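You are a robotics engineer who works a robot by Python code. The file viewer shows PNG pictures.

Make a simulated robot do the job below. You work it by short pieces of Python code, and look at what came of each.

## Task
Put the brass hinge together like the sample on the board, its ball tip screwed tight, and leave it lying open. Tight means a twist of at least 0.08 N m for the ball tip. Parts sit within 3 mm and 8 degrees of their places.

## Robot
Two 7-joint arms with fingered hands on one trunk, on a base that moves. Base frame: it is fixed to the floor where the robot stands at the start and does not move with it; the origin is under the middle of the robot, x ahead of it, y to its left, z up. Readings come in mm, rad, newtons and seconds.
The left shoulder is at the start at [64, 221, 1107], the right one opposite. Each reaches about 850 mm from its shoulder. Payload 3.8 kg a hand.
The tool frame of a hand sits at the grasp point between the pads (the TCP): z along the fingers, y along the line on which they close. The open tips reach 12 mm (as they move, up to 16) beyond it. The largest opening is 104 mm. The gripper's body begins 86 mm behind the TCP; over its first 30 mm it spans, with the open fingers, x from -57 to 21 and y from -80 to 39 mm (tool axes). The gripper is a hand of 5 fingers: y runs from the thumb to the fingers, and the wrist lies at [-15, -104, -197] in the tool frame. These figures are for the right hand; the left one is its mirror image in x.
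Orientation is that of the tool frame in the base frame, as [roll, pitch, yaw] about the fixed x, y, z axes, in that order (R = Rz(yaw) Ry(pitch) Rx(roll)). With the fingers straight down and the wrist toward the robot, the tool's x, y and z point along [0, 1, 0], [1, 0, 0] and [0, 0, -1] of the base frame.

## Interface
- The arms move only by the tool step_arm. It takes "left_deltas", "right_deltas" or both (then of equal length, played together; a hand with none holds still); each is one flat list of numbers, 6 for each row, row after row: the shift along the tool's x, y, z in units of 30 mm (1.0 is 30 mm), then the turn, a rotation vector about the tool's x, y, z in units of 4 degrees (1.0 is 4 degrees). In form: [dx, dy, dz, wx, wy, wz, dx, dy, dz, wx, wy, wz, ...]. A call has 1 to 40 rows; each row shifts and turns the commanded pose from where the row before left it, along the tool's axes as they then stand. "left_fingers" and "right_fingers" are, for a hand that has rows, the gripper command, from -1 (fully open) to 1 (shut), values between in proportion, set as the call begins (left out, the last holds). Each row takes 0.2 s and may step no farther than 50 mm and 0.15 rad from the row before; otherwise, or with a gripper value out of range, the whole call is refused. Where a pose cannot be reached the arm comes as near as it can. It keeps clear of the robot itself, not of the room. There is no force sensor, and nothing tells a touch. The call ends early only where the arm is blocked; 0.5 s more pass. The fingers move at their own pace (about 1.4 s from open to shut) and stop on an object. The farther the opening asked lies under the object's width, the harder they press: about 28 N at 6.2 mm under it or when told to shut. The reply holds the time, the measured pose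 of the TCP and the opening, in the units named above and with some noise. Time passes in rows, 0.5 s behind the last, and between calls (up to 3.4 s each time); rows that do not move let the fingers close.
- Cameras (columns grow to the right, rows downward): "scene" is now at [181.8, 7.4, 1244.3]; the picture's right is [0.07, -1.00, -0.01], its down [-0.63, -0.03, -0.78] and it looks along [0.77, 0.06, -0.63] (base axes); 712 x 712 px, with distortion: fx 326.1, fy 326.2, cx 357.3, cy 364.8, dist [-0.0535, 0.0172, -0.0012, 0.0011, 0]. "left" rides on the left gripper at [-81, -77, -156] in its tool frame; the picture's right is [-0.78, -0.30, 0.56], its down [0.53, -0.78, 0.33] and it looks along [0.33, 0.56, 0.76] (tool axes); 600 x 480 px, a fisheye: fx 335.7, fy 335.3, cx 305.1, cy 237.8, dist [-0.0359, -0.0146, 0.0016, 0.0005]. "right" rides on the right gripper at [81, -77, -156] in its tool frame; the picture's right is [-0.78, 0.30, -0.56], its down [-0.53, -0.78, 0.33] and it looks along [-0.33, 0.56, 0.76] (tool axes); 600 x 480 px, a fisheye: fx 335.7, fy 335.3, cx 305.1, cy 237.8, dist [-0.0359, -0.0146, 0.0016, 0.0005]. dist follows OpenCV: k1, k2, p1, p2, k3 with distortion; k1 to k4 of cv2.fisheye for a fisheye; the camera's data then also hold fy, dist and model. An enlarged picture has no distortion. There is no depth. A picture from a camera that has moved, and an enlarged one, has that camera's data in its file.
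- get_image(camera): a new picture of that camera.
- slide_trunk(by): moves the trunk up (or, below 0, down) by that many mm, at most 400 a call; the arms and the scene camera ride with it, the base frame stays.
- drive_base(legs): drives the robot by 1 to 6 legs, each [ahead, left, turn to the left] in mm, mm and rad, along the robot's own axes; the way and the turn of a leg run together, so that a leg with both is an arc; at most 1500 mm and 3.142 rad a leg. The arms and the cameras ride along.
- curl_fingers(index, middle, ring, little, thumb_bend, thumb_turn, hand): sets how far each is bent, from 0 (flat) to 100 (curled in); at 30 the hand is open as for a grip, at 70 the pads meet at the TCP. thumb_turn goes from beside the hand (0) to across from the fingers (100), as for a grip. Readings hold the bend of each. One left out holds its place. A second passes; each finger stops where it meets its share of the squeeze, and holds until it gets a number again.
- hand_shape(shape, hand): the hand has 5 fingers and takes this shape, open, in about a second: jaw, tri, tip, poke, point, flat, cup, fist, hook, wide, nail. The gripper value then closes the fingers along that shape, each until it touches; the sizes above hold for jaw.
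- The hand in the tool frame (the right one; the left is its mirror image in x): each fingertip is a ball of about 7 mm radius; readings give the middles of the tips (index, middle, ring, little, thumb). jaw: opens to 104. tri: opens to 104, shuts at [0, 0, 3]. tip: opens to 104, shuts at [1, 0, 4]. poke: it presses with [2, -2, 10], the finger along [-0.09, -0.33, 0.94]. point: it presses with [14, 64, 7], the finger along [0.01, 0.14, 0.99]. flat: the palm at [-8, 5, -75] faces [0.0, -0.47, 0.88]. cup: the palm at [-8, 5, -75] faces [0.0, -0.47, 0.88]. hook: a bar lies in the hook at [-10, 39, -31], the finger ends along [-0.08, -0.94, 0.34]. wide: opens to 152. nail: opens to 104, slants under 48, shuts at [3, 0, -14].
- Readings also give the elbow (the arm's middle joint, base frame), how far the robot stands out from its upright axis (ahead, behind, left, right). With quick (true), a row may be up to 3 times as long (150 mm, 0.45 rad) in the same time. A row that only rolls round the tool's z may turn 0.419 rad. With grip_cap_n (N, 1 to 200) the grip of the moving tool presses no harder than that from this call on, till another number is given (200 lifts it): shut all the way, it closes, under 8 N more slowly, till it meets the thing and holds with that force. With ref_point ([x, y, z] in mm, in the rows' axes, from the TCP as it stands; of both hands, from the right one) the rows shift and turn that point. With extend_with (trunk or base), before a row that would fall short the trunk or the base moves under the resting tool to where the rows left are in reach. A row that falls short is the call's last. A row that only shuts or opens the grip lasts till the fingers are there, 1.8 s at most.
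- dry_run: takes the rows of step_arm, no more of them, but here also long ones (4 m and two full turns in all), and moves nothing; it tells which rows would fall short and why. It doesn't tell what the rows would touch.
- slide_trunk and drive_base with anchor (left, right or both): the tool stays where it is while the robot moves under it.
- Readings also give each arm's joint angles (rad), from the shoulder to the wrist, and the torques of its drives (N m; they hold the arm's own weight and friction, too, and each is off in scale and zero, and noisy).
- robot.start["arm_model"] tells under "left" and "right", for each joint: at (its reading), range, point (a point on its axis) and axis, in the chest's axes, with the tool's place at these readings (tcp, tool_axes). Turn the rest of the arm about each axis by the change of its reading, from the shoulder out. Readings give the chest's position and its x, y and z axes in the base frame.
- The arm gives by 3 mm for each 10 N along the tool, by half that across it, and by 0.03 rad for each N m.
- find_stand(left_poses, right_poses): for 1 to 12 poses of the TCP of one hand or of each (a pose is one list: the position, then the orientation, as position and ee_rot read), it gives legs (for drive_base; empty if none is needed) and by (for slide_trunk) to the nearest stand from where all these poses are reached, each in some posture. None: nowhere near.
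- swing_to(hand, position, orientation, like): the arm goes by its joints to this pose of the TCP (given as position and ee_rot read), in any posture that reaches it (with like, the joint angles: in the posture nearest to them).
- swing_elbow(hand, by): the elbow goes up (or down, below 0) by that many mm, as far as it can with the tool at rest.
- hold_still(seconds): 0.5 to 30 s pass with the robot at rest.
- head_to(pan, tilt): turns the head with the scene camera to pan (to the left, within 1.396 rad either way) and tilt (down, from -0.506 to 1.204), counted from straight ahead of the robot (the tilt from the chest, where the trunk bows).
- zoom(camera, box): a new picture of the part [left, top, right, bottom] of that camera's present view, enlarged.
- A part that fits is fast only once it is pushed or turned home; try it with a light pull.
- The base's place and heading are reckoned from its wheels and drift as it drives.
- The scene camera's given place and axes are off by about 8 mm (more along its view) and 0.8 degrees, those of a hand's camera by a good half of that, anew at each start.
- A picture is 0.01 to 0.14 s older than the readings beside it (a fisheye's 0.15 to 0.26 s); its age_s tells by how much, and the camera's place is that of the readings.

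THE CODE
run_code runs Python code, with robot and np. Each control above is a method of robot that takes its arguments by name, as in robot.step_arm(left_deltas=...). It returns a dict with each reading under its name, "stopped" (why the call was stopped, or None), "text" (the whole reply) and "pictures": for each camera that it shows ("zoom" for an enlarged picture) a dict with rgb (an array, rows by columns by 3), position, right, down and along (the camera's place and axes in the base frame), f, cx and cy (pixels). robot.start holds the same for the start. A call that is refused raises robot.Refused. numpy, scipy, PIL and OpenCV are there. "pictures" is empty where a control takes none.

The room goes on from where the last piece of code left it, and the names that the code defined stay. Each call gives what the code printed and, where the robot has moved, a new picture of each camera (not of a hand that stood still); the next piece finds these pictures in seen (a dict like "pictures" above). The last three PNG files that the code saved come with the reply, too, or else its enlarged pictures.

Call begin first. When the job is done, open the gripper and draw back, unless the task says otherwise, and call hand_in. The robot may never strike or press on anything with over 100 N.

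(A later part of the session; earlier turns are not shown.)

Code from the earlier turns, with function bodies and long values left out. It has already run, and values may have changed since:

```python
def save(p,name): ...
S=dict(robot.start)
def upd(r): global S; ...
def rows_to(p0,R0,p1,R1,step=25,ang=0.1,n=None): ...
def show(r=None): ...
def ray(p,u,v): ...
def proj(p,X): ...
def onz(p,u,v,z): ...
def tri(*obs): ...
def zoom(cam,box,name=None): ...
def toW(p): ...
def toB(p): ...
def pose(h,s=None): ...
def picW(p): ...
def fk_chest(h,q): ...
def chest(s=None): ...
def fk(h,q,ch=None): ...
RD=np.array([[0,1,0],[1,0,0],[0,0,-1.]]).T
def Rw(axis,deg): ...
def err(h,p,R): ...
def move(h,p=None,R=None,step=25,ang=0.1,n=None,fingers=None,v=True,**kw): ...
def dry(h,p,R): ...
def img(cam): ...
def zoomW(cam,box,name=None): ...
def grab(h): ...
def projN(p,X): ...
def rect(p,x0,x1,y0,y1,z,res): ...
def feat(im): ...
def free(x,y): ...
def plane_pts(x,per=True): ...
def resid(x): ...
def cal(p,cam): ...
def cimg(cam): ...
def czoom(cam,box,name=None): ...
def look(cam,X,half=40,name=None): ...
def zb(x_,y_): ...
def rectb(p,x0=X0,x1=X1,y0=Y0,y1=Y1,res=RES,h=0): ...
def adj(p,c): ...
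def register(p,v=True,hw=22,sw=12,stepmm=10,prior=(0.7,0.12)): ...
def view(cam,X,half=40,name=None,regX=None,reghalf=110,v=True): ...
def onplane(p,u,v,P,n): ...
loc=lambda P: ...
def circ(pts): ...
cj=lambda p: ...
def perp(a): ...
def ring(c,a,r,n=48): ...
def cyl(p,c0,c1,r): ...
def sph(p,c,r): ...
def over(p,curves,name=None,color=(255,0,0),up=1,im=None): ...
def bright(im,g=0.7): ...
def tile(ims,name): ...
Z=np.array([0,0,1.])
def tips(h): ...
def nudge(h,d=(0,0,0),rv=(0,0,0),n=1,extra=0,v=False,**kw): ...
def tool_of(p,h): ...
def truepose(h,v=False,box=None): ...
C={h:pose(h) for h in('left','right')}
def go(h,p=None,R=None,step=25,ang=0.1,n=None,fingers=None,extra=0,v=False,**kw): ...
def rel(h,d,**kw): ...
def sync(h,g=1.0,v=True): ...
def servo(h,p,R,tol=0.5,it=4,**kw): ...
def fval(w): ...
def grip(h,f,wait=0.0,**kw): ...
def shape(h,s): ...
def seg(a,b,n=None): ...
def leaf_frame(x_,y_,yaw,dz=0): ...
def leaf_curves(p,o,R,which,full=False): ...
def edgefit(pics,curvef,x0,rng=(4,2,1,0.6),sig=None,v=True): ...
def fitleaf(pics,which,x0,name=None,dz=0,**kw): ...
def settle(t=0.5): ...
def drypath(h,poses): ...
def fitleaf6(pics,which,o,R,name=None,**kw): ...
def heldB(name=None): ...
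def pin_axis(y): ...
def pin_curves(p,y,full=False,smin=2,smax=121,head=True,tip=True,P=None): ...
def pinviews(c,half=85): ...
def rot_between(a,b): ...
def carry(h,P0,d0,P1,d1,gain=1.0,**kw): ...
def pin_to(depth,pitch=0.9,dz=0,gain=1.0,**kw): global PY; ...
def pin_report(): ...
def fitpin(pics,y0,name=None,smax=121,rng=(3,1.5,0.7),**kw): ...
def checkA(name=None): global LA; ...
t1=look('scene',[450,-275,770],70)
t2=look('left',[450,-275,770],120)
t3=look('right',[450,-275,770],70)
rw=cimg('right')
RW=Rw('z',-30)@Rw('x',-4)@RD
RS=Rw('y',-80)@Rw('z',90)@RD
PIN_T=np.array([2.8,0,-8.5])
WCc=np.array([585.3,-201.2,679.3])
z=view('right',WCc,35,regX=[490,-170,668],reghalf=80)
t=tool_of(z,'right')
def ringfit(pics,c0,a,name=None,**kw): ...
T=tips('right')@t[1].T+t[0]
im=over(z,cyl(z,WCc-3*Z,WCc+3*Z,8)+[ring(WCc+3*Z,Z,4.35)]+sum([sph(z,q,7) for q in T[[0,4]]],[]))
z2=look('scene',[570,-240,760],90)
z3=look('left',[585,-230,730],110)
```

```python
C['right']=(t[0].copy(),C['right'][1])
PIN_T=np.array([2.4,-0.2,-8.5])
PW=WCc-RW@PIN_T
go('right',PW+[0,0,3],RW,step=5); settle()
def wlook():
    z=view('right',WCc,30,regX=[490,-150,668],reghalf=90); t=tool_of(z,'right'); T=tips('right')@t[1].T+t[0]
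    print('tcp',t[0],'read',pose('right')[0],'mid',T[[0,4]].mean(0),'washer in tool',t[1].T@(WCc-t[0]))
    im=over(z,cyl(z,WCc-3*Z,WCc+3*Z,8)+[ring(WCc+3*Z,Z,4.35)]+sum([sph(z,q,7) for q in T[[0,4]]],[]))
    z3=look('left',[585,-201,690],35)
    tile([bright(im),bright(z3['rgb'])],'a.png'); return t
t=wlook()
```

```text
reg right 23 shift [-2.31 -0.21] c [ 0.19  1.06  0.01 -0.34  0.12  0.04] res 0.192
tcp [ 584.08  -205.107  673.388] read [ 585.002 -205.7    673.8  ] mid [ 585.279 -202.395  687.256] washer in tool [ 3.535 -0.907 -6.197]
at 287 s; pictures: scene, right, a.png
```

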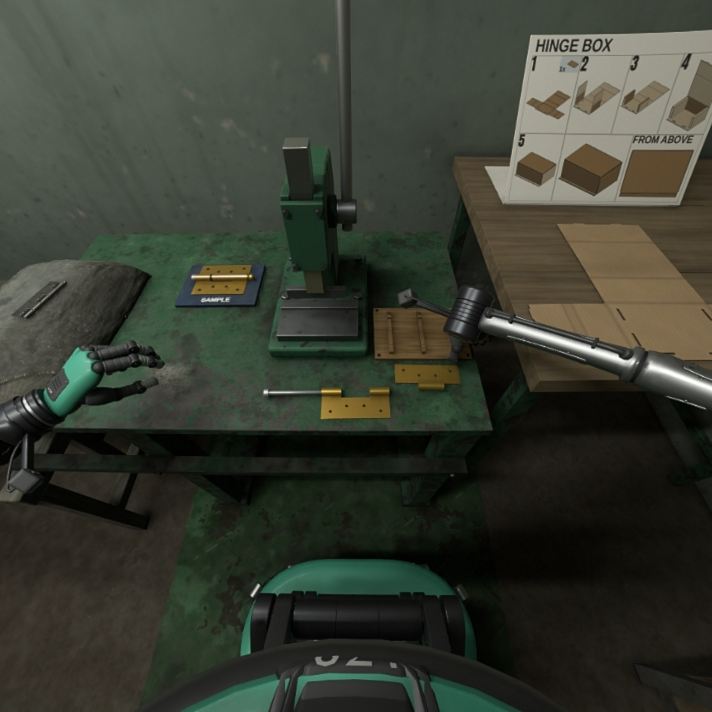

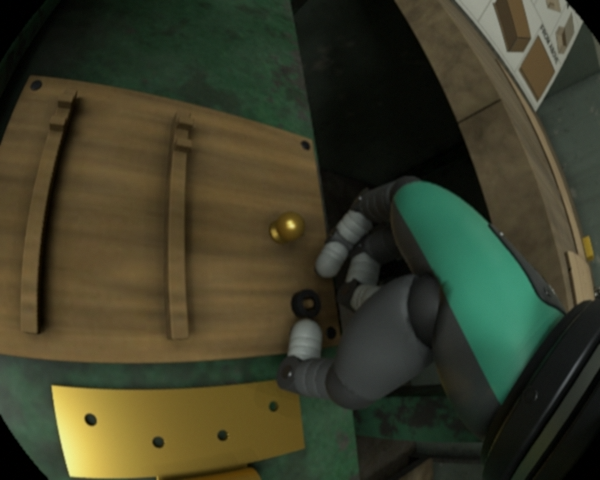

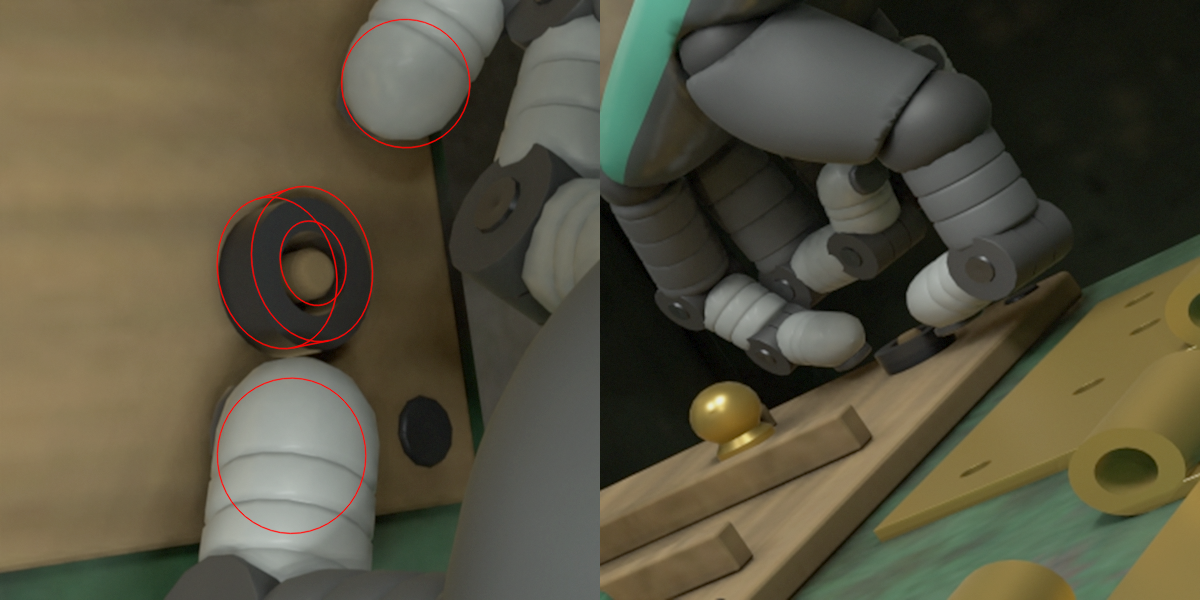

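```python
rel('right',RW@np.array([0.9,-0.9,3.0]),step=1.5); settle()
t=wlook(); import shutil; shutil.copy('a.png','b.png')
grip('right',1,grip_cap_n=5,wait=0.5)
t=wlook()
```

```text
reg right 21 shift [-1.43 -0.06] c [ 0.03  0.21 -1.2  -0.09  0.07  0.03] res 0.245
tcp [ 583.133 -203.131  671.534] read [ 584.905 -203.621  672.8  ] mid [ 584.314 -200.442  685.408] washer in tool [ 2.186  0.919 -7.944]
right width 9.6 [74.0, 99.0, 100.0, 100.0, 50.0, 100.0] [[2.4, 11.1, -13.3], [-9.3, -4.3, -56.1], [2.6, -14.7, -15.0]]
reg right 18 shift [-0.55  2.34] c [-1.78  0.92 -0.3  -0.13  0.03  0.03] res 0.183
tcp [ 583.314 -202.988  672.514] read [ 584.706 -203.375  672.5  ] mid [ 583.488 -199.016  686.439] washer in tool [ 2.045  0.84  -6.95 ]
at 290 s; pictures: scene, right, b.png, a.png
```

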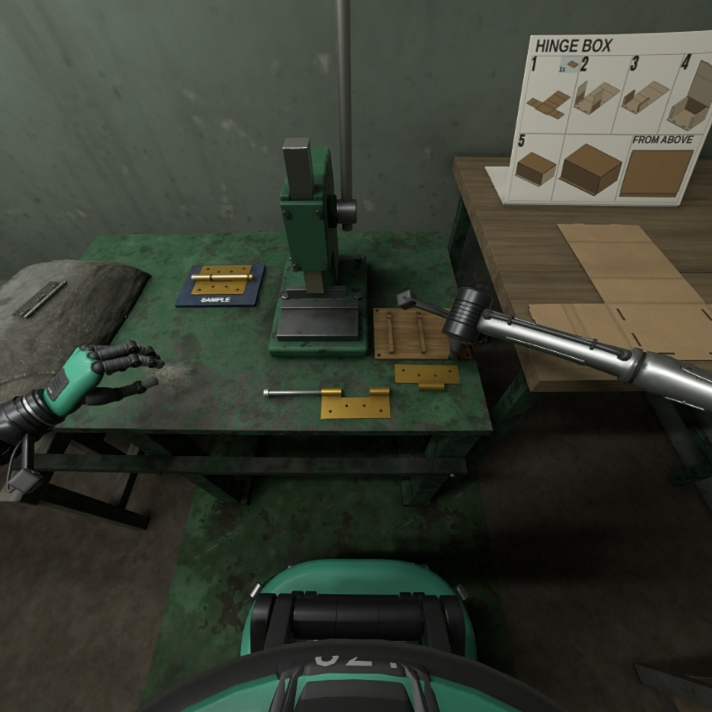

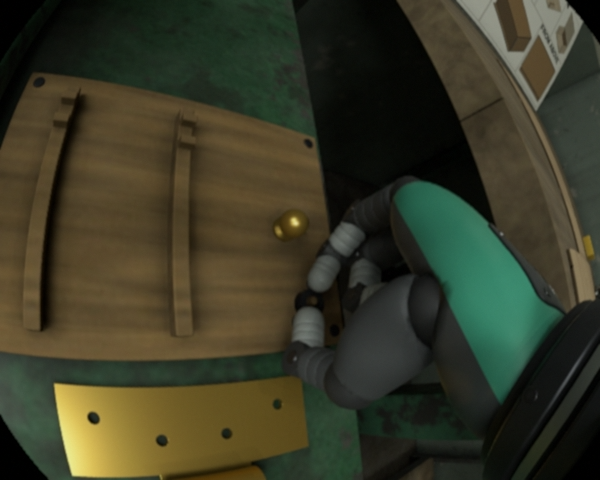

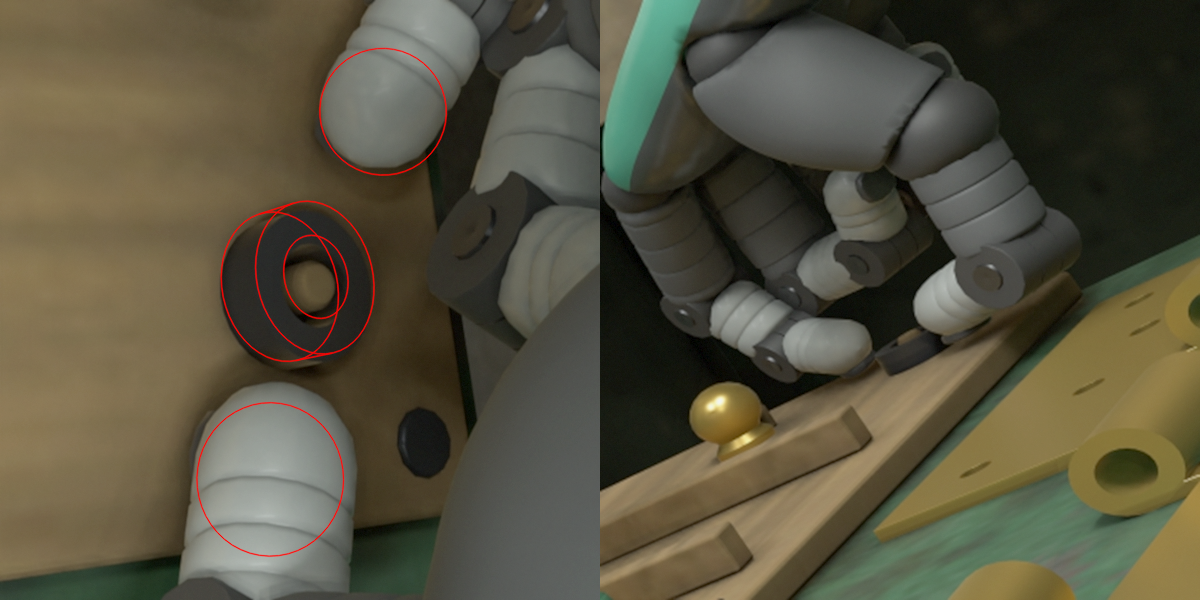

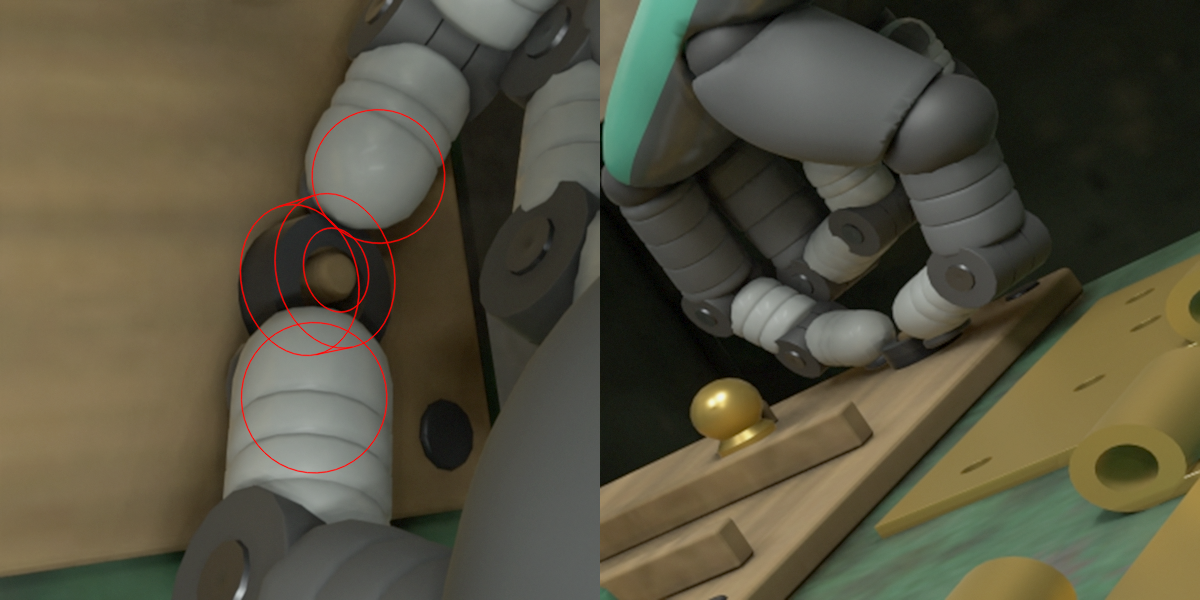

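```python
rel('right',[0,0,16],step=8); settle()
z=view('right',WCc+[0,0,12],30,regX=[490,-150,668],reghalf=90); z3=look('left',[585,-201,698],30)
print(S['right_width'],S['right_fingertips'])
tile([bright(z['rgb']),bright(z3['rgb'])],'a.png')
```

```text
reg right 28 shift [-1.01  0.25] c [-0.05  0.13 -0.11 -0.23  0.11  0.13] res 0.225
9.3 [[2.4, 11.1, -13.3], [-9.3, -3.5, -56.6], [-25.8, -6.7, -63.8], [-35.6, -6.1, -69.2], [2.6, -14.7, -15.0]]
at 291 s; pictures: scene, right, a.png
```

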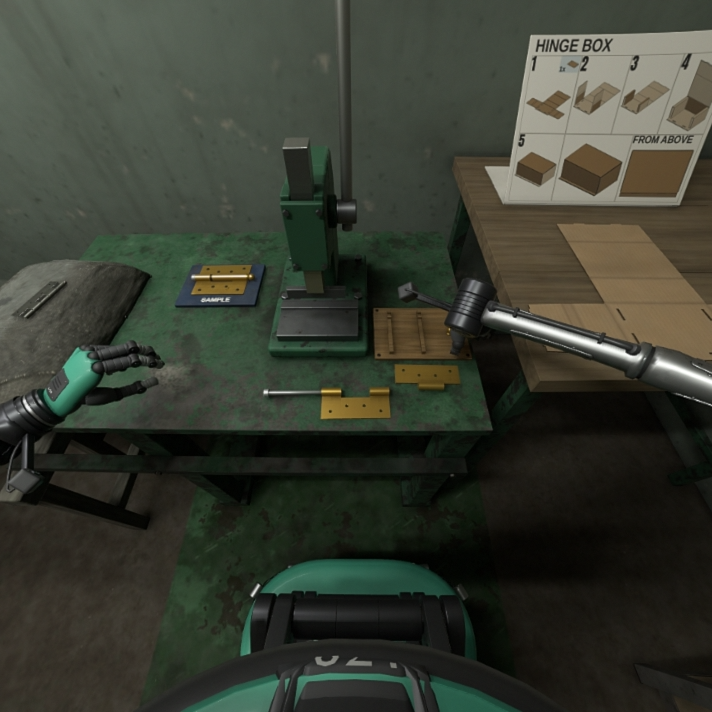

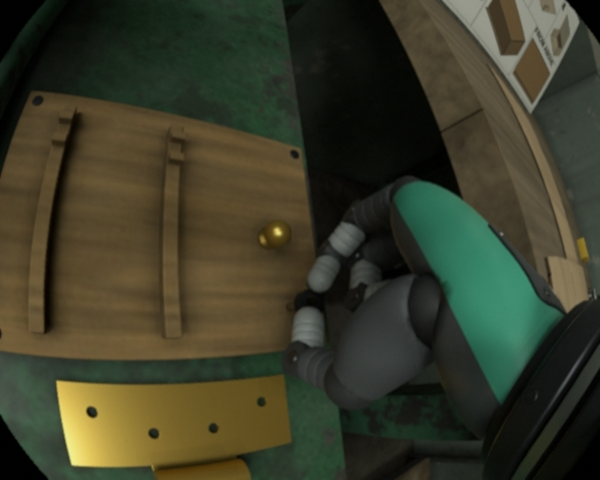

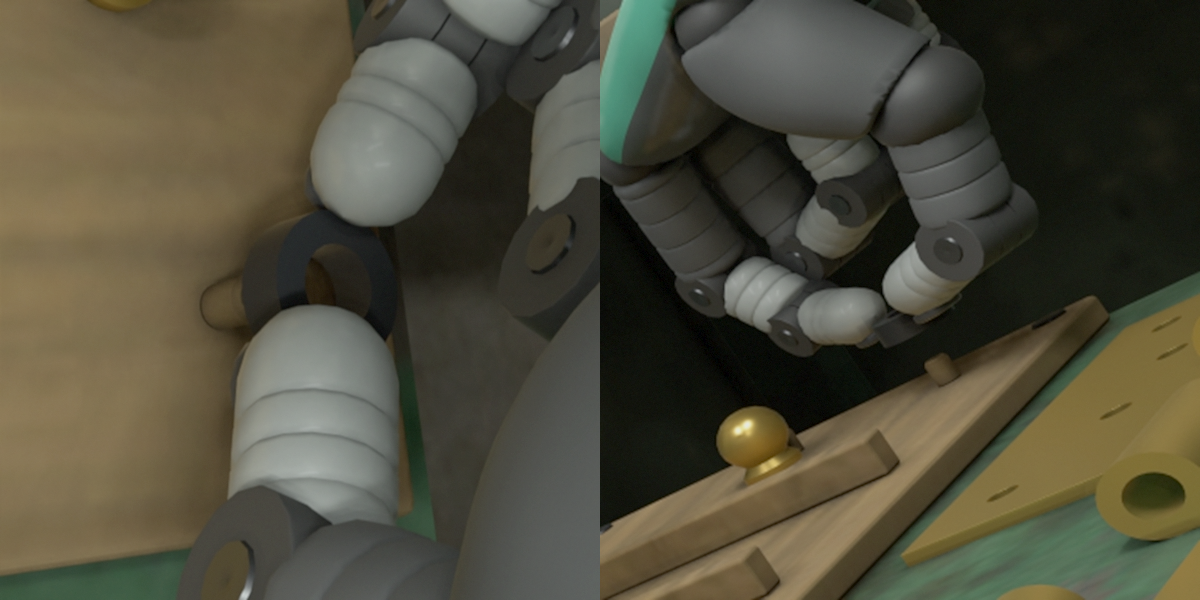

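```python
WT=np.array([2.2,-1.3,-7.0])
R90=Rw('z',90)@RD
def goW(c,R,**kw): return go('right',np.array(c)-R@WT,R,**kw)
goW([560,-150,705],RW,step=15); goW([465,-130,705],RD,step=15); print(S['right_width'])
goW([460,-130,705],R90,ang=0.12); print(S['right_width'])
goW([440,-130,705],RS,ang=0.1); settle(); print(S['right_width'],S['right_joint angles'],toW(S['right_elbow']))
ws=view('scene',[440,-130,700],45,regX=[460,-110,668]); wl=view('left',[440,-130,695],40,regX=[480,200,668],reghalf=130); wr=look('right',[440,-130,705],30)
tile([bright(p['rgb']) for p in(ws,wl,wr)],'a.png')
```

```text
9.2
9.2
8.2 [-0.34, 0.394, -0.187, 1.997, -1.203, 0.326, -0.084] [ -46.237 -328.985  849.3  ]
reg scene 47 shift [ 0.06 -0.03] c [-0.04 -0.13 -1.07 -0.01 -0.01 -0.04] res 0.092
reg left 461 shift [-0.82  1.08] c [ 0.45 -0.21 -0.82 -0.11 -0.12  0.05] res 0.09
at 302 s; pictures: scene, right, a.png
```

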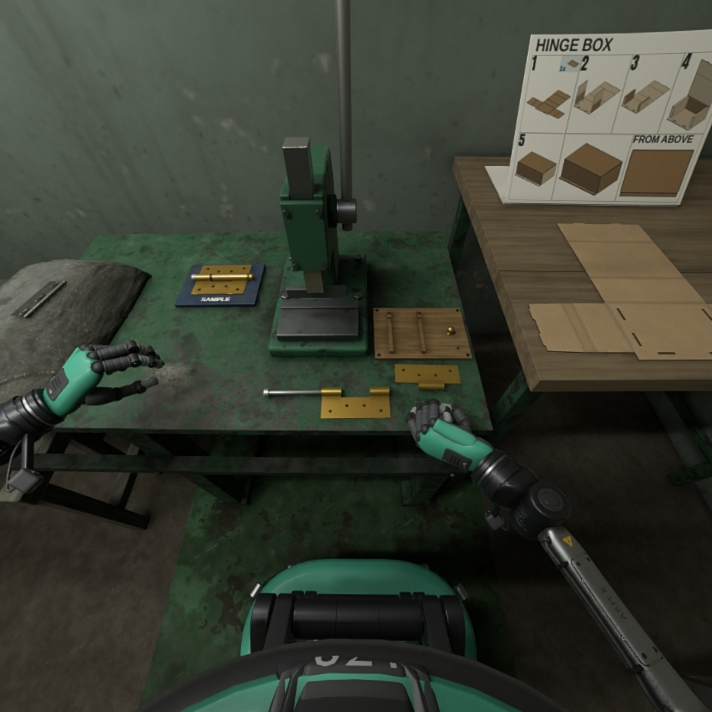

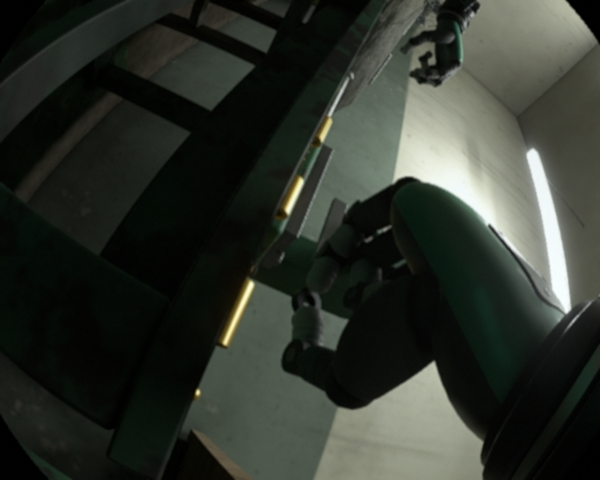

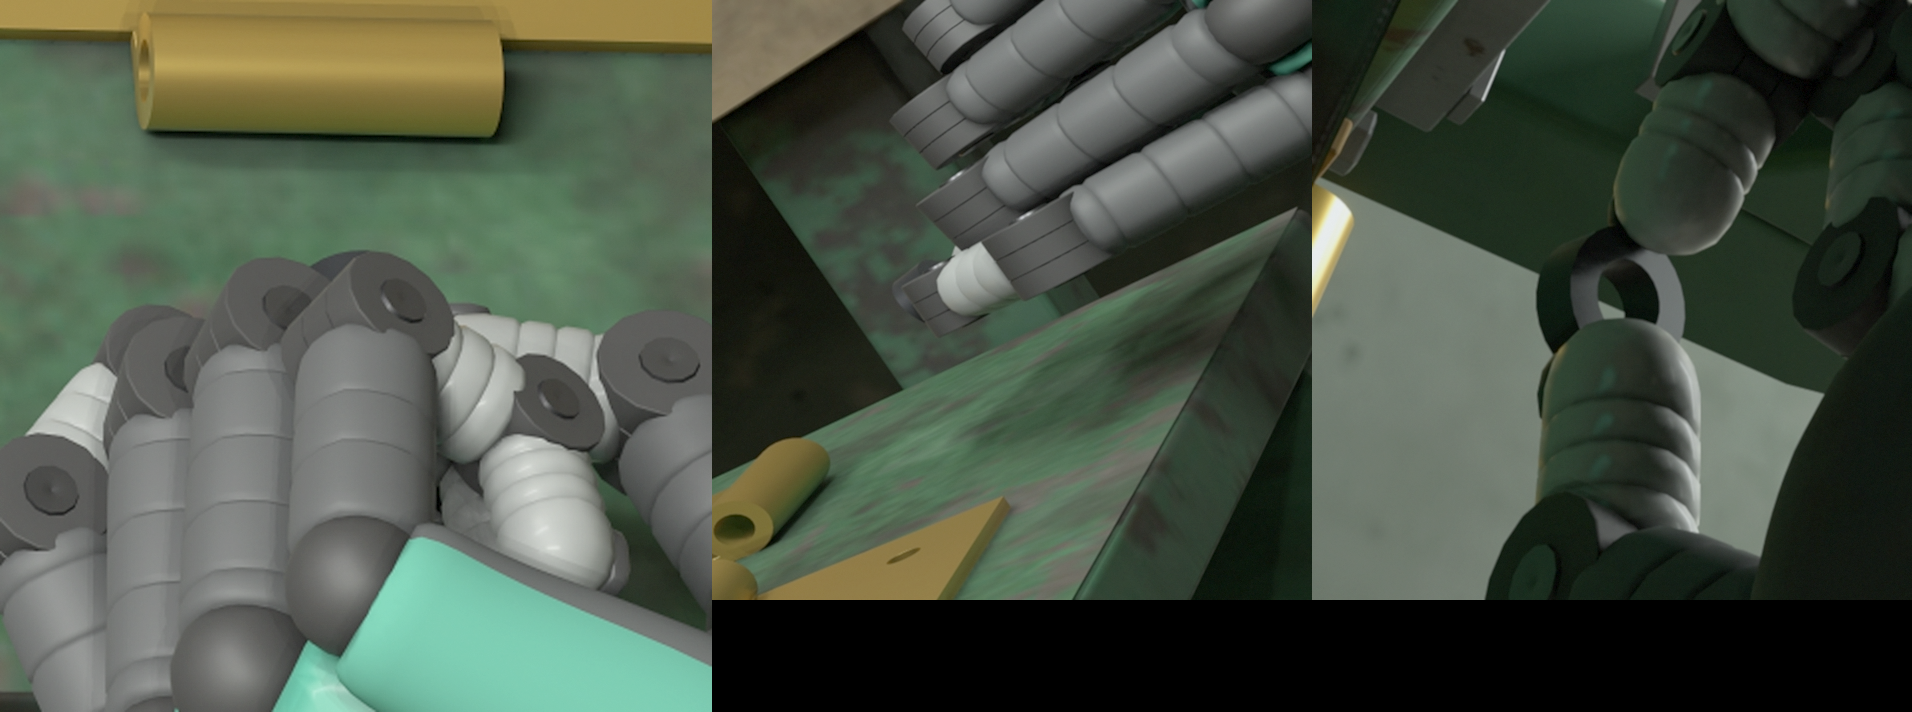

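```python
def arc(c,a,r,p,a0,a1,n=14):
    "arc; angle 0 faces the camera"
    a=np.array(a,float); w=p['position']-c; w-=a*(w@a); w/=np.linalg.norm(w); s=np.cross(a,w); t=np.radians(np.linspace(a0,a1,n))[:,None]
    return c+r*(np.cos(t)*w+np.sin(t)*s)
def washer_curves(p,c,a,full=False):
    a=np.array(a,float); a=a*np.sign((p['position']-c)@a)
    if full: return cyl(p,c-3*a,c+3*a,8)+[ring(c+3*a,a,4.35)]
    return [arc(c+3*a,a,8,p,-180,180,40),arc(c+3*a,a,4.35,p,-180,180,24),arc(c-3*a,a,8,p,-70,70,16)]
wr=look('right',C['right'][0]+C['right'][1]@WT,16); t,Rt=tool_of(wr,'right')
wr['rgb']=bright(wr['rgb'],0.6)
F=lambda y:(t+Rt@y[:3],Rt@Rw('x',y[3])@Rw('y',y[4])@Z)
y=edgefit([wr],lambda p,y:washer_curves(p,*F(y)),[*WT,0,4],rng=(1.5,1,.5),sig=[1,1,.7,10,10])
c,a=F(y); print('axis world',a,'elev',np.degrees(np.arcsin(a[2])),'centre',C['right'][0]+C['right'][1]@y[:3])
over(wr,washer_curves(wr,c,a,True),'a.png'); WY=y
```

```text
fit [ 2.62 -0.74 -4.96  4.46  4.66] n 63 inl 0.84
axis world [ 0.964 -0.078 -0.253] elev -14.62735460449021 centre [ 441.941 -129.44   704.232]
at 302 s; pictures: a.png
```

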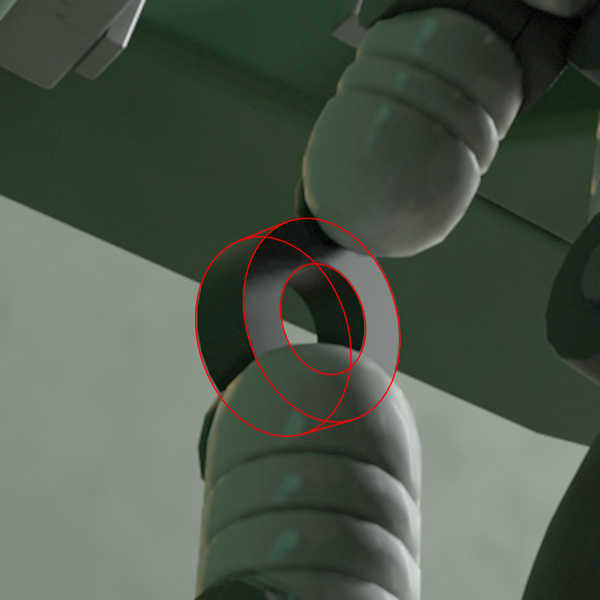

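```python
WT=WY[:3].copy(); RS=Rw('y',-84)@Rw('z',90)@RD
RL2=Rw('z',-90)@Rw('y',-45)@RD
print(drypath('left',[([520,60,760],RL2)]))
go('left',[520,60,760],RL2)
goW([436,-130,690],RS,step=8); goW([436,-130,681],RS,step=3); settle()
def wset():
    wl=view('left',[436,-130,677],22,regX=[480,-60,668],reghalf=110); ws=view('scene',[436,-130,677],35,regX=[460,-110,668])
    c=C['right'][0]+C['right'][1]@WT; a=C['right'][1]@Rw('x',WY[3])@Rw('y',WY[4])@Z
    wr=look('right',c+[-15,0,0],50)
    tile([bright(over(p,washer_curves(p,c,a,True))) for p in(wl,ws)]+[bright(wr['rgb'],.6)],'a.png'); print(c,pose('right')[0]-C['right'][0],S['right_width']); return wl,ws
wl,ws=wset()
```

```text
every row is in reach
reg left 123 shift [-0.87  1.36] c [ 0.03 -0.9  -3.16 -0.06 -0.    0.11] res 0.082
reg scene 68 shift [ 0.2  -0.06] c [ 0.24 -0.13 -0.72  0.01 -0.03 -0.01] res 0.064
[ 436. -130.  681.] [0.576 1.198 3.013] 8.2
at 307 s; pictures: scene, right, left, a.png
```

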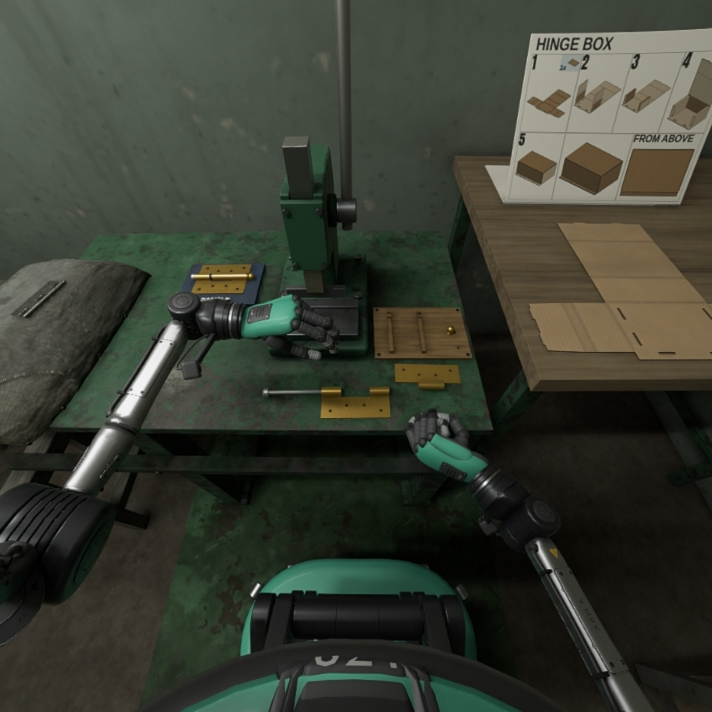

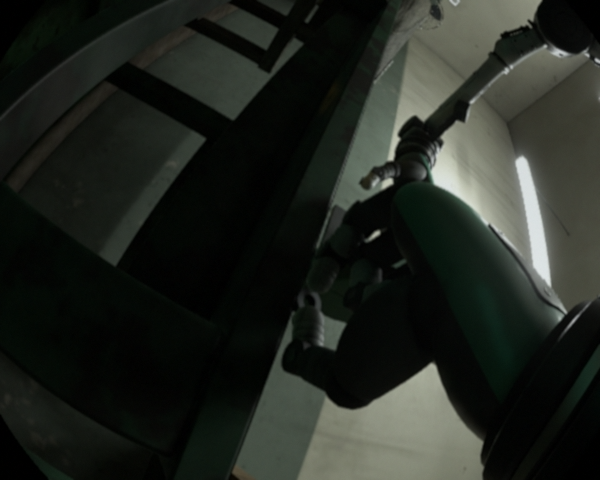

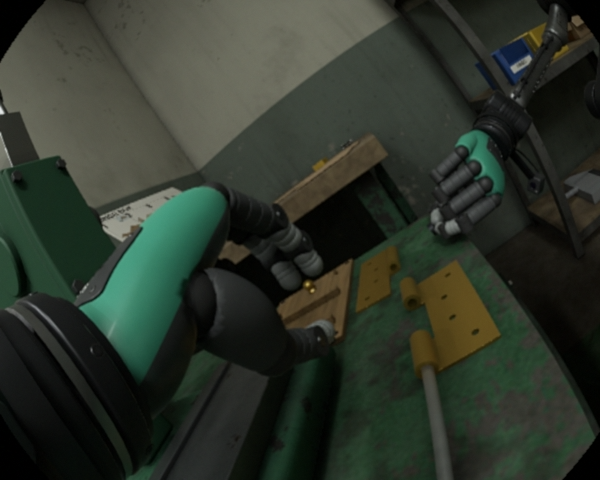

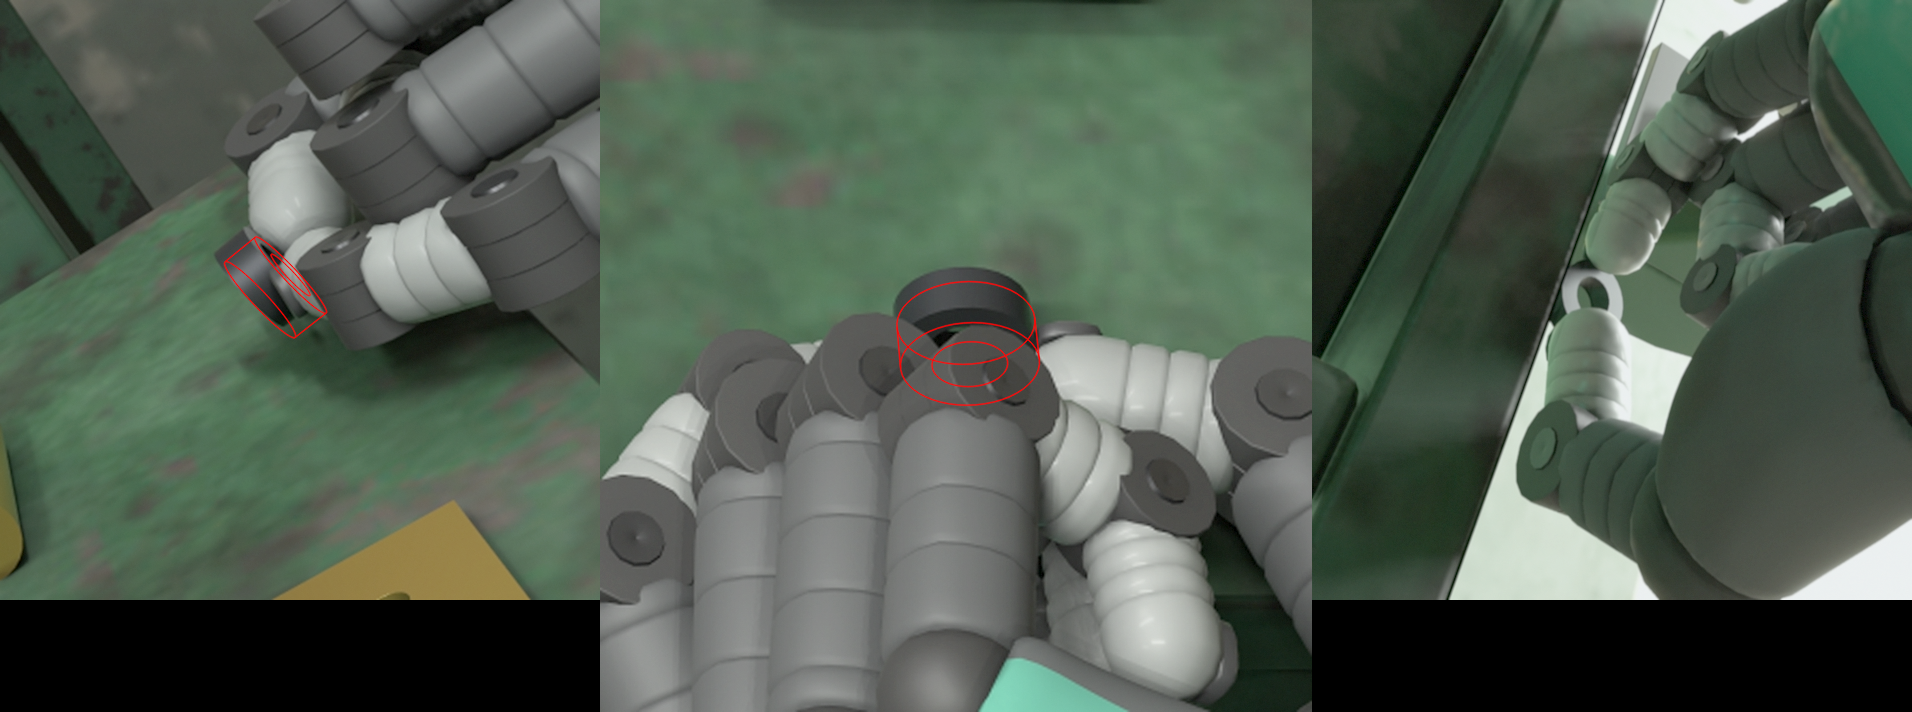

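```python
def wfit(pics,c0,a):
    def cf(p,y):
        c=np.array(y); aa=a*np.sign(a@[1,0,0])
        if p['cam']=='scene': return [arc(c+3*aa,aa,8,p,-65,65,24),arc(c-3*aa,aa,8,p,-15,25,6)]
        cs=cyl(p,c-3*aa,c+3*aa,8); top=max(cs[2:],key=lambda s:s[0,2])
        up=np.sign(np.cross(aa,p['position']-c)[2])
        return [arc(c+3*aa,aa,8,p,-40*up,80*up,20),seg(top[0],top[1],8)]
    return edgefit(pics,cf,c0,rng=(2,1,.5),sig=[3,3,3])
a=C['right'][1]@Rw('x',WY[3])@Rw('y',WY[4])@Z
c=wfit([wl,ws],[436.3,-129.8,683.3],a)
rel('right',[0,0,-5],step=1.7); settle()
wl,ws=wset(); c=wfit([wl,ws],c-[0,0,5],a); print('gap',c[2]-zb(c[0],c[1])-8.4)
tile([bright(over(p,washer_curves(p,c,a,True))) for p in(wl,ws)],'b.png')
```

```text
fit [ 436.44 -129.01  683.73] n 61 inl 1.0
reg left 124 shift [-0.74  1.4 ] c [ 0.03 -0.77 -3.04 -0.06 -0.01  0.09] res 0.086
reg scene 71 shift [ 0.06 -0.12] c [ 0.21 -0.02 -1.    0.01 -0.02 -0.01] res 0.067
[ 436. -130.  676.] [0.291 0.194 0.213] 7.8
fit [ 437.61 -130.25  676.79] n 61 inl 1.0
gap -0.3031084664081849
at 310 s; pictures: scene, right, a.png, b.png
```

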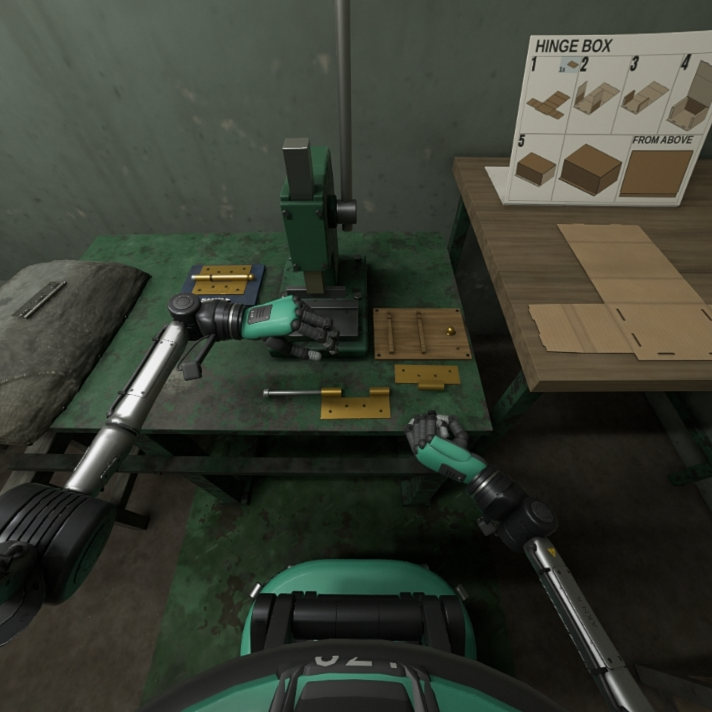

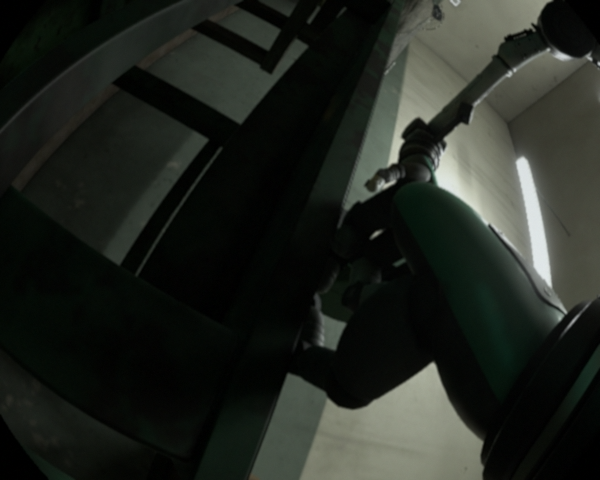

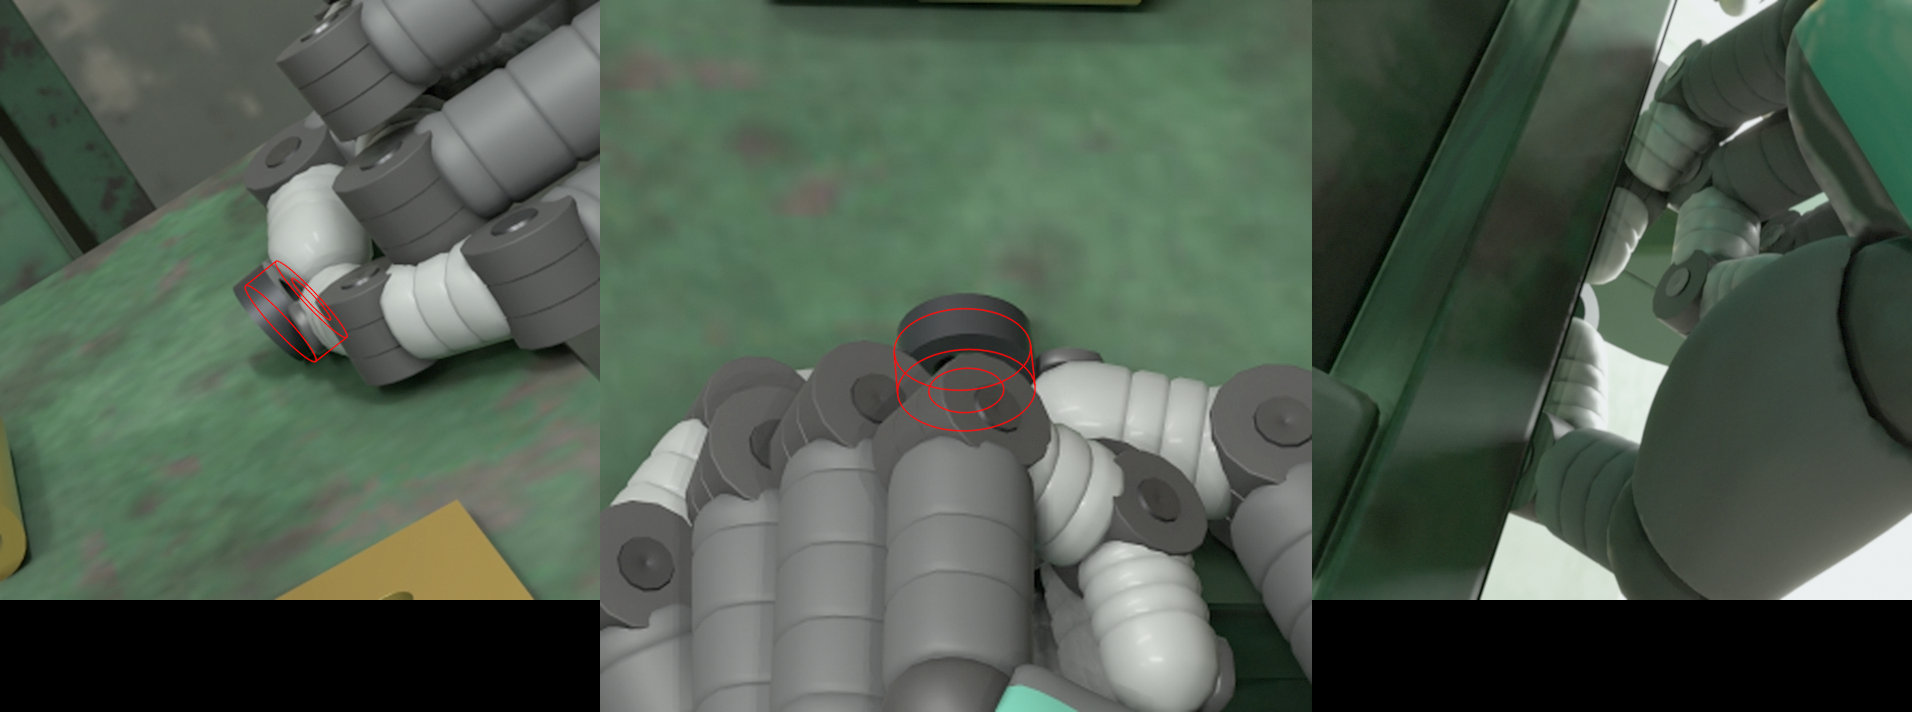

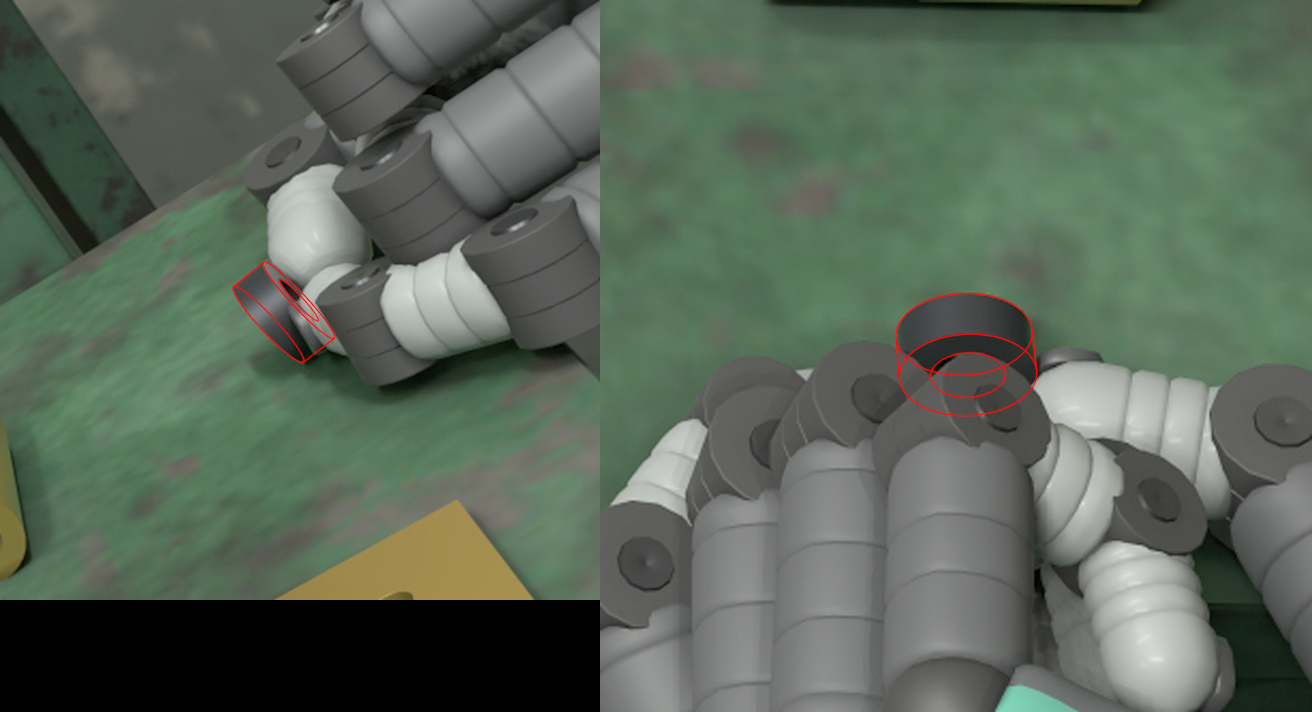

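```python
grip('right',fval(26),wait=0.5)
wl=view('left',[437,-130,677],22,regX=[480,-60,668],reghalf=110)
rel('right',[-12,0,4],step=3); rel('right',[-30,0,40],step=12); settle()
wl2=view('left',[437,-130,677],22,regX=[480,-60,668],reghalf=110); ws=view('scene',[437,-130,677],35,regX=[460,-110,668])
tile([bright(p['rgb']) for p in(wl,wl2,ws)],'a.png')
```

```text
right width 25.7 [71.0, 93.0, 95.0, 96.0, 50.0, 100.0] [[3.2, 19.9, -14.2], [-8.6, -4.4, -47.1], [2.5, -21.4, -14.6]]
reg left 121 shift [-0.85  1.39] c [ 0.08 -0.87 -3.19 -0.06 -0.01  0.1 ] res 0.077
reg left 133 shift [-0.82  1.56] c [ 0.01 -0.78 -3.17 -0.07 -0.01  0.1 ] res 0.073
reg scene 85 shift [ 0.02 -0.15] c [ 0.42  0.04 -1.23  0.01 -0.04 -0.  ] res 0.072
at 315 s; pictures: scene, right, a.png
```

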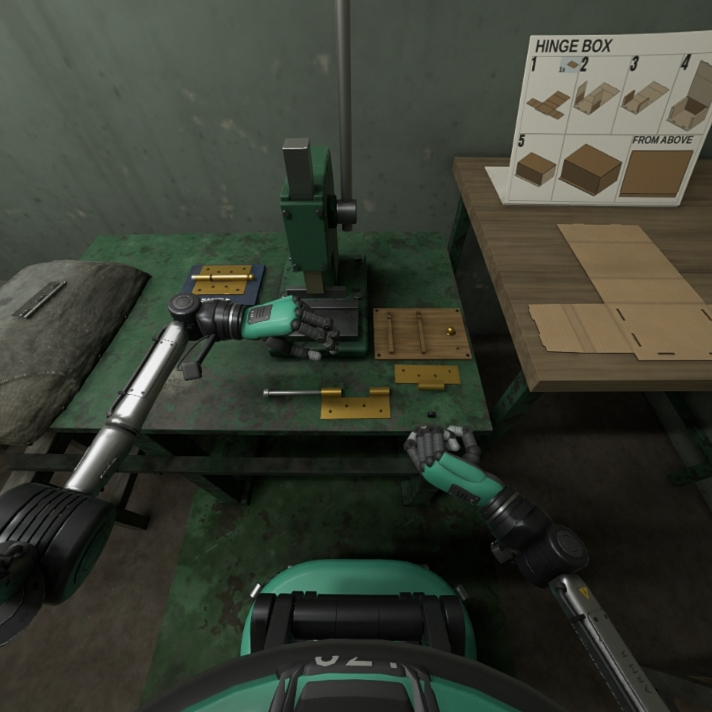

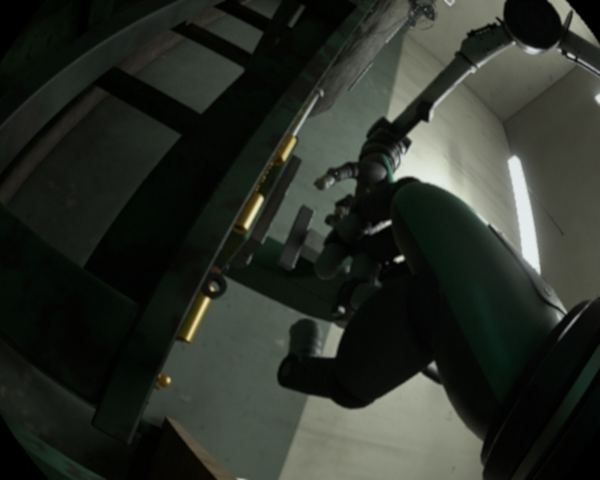

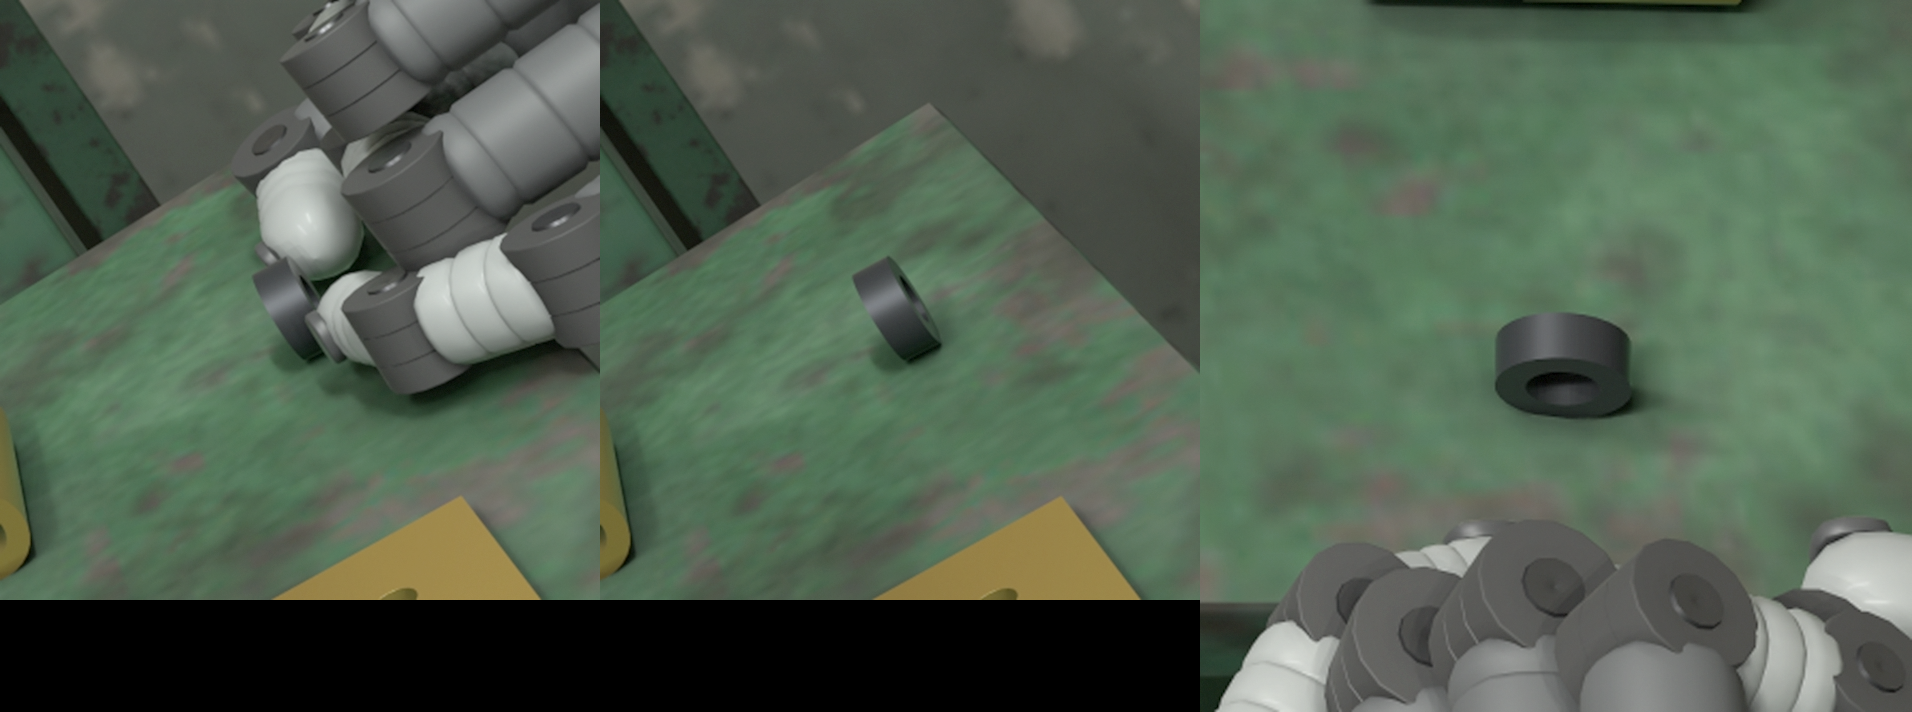

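```python
def wpose(y): return np.array([y[0],y[1],zb(y[0],y[1])+8]),Rw('z',y[2])@np.array([1.,0,0])
def wcur(p,y,th=6.0):
    c,a=wpose(y); a=a*np.sign((p['position']-c)@a); h=th/2
    cs=cyl(p,c-h*a,c+h*a,8)
    return [arc(c+h*a,a,8,p,-180,180,40),arc(c+h*a,a,4.35,p,-180,180,20),arc(c-h*a,a,8,p,-75,75,20),seg(*cs[2],5),seg(*cs[3],5)]
def fitwasher(pics,y0,name=None,**kw):
    pics=[{**p,'rgb':bright(p['rgb'],0.7)} for p in pics]
    y=edgefit(pics,wcur,y0,**{'rng':(2,1,.5),**kw})
    if name: tile([over(p,washer_curves(p,*wpose(y),True)) for p in pics],name)
    return y
WS=fitwasher([wl2,ws],[435.5,-130.5,-3])
print(edgefit([{**p,'rgb':bright(p['rgb'])} for p in(wl2,ws)],lambda p,y:wcur(p,y[:3],y[3]),[*WS,6],rng=(1,.5)))
go('right',[420,-130,760],RS,step=20); 
RG=Rw('z',90+WS[2])@RD
go('right',[436,-130,750],RG); shape('right','tip'); grip('right',fval(28))
c,a=wpose(WS)
t=servo('right',c+[0,0,30],RG,it=2)
wr=view('right',c,22,regX=[450,-100,668],reghalf=80)
WS=fitwasher([wr],WS,'a.png'); print(tips('right')[[0,4]])
```

```text
fit [ 436.26 -129.81   -7.12] n 176 inl 0.87
fit [ 436.24 -129.8    -7.44    5.93] n 177 inl 0.89
[ 436.241 -129.803   -7.441    5.928]
right width 28.6 [59.0, 93.0, 95.0, 96.0, 59.0, 100.0] [[1.1, 19.9, 4.1], [-8.6, -4.4, -47.1], [0.6, -21.9, 2.6]]
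right servo 2 true [ 436.64 -129.81  705.55] off [ 0.38  0.   -1.14] [ 0.02  0.29 -0.18]
reg right 14 shift [0.56 0.13] c [ 0.28 -0.46  0.22 -0.13  0.08  0.22] res 0.171
fit [ 436.2  -130.14   -7.79] n 89 inl 1.0
[[  0.8  20.7   3.3]
 [  0.6 -21.9   2.6]]
at 325 s; pictures: scene, right, a.png
```

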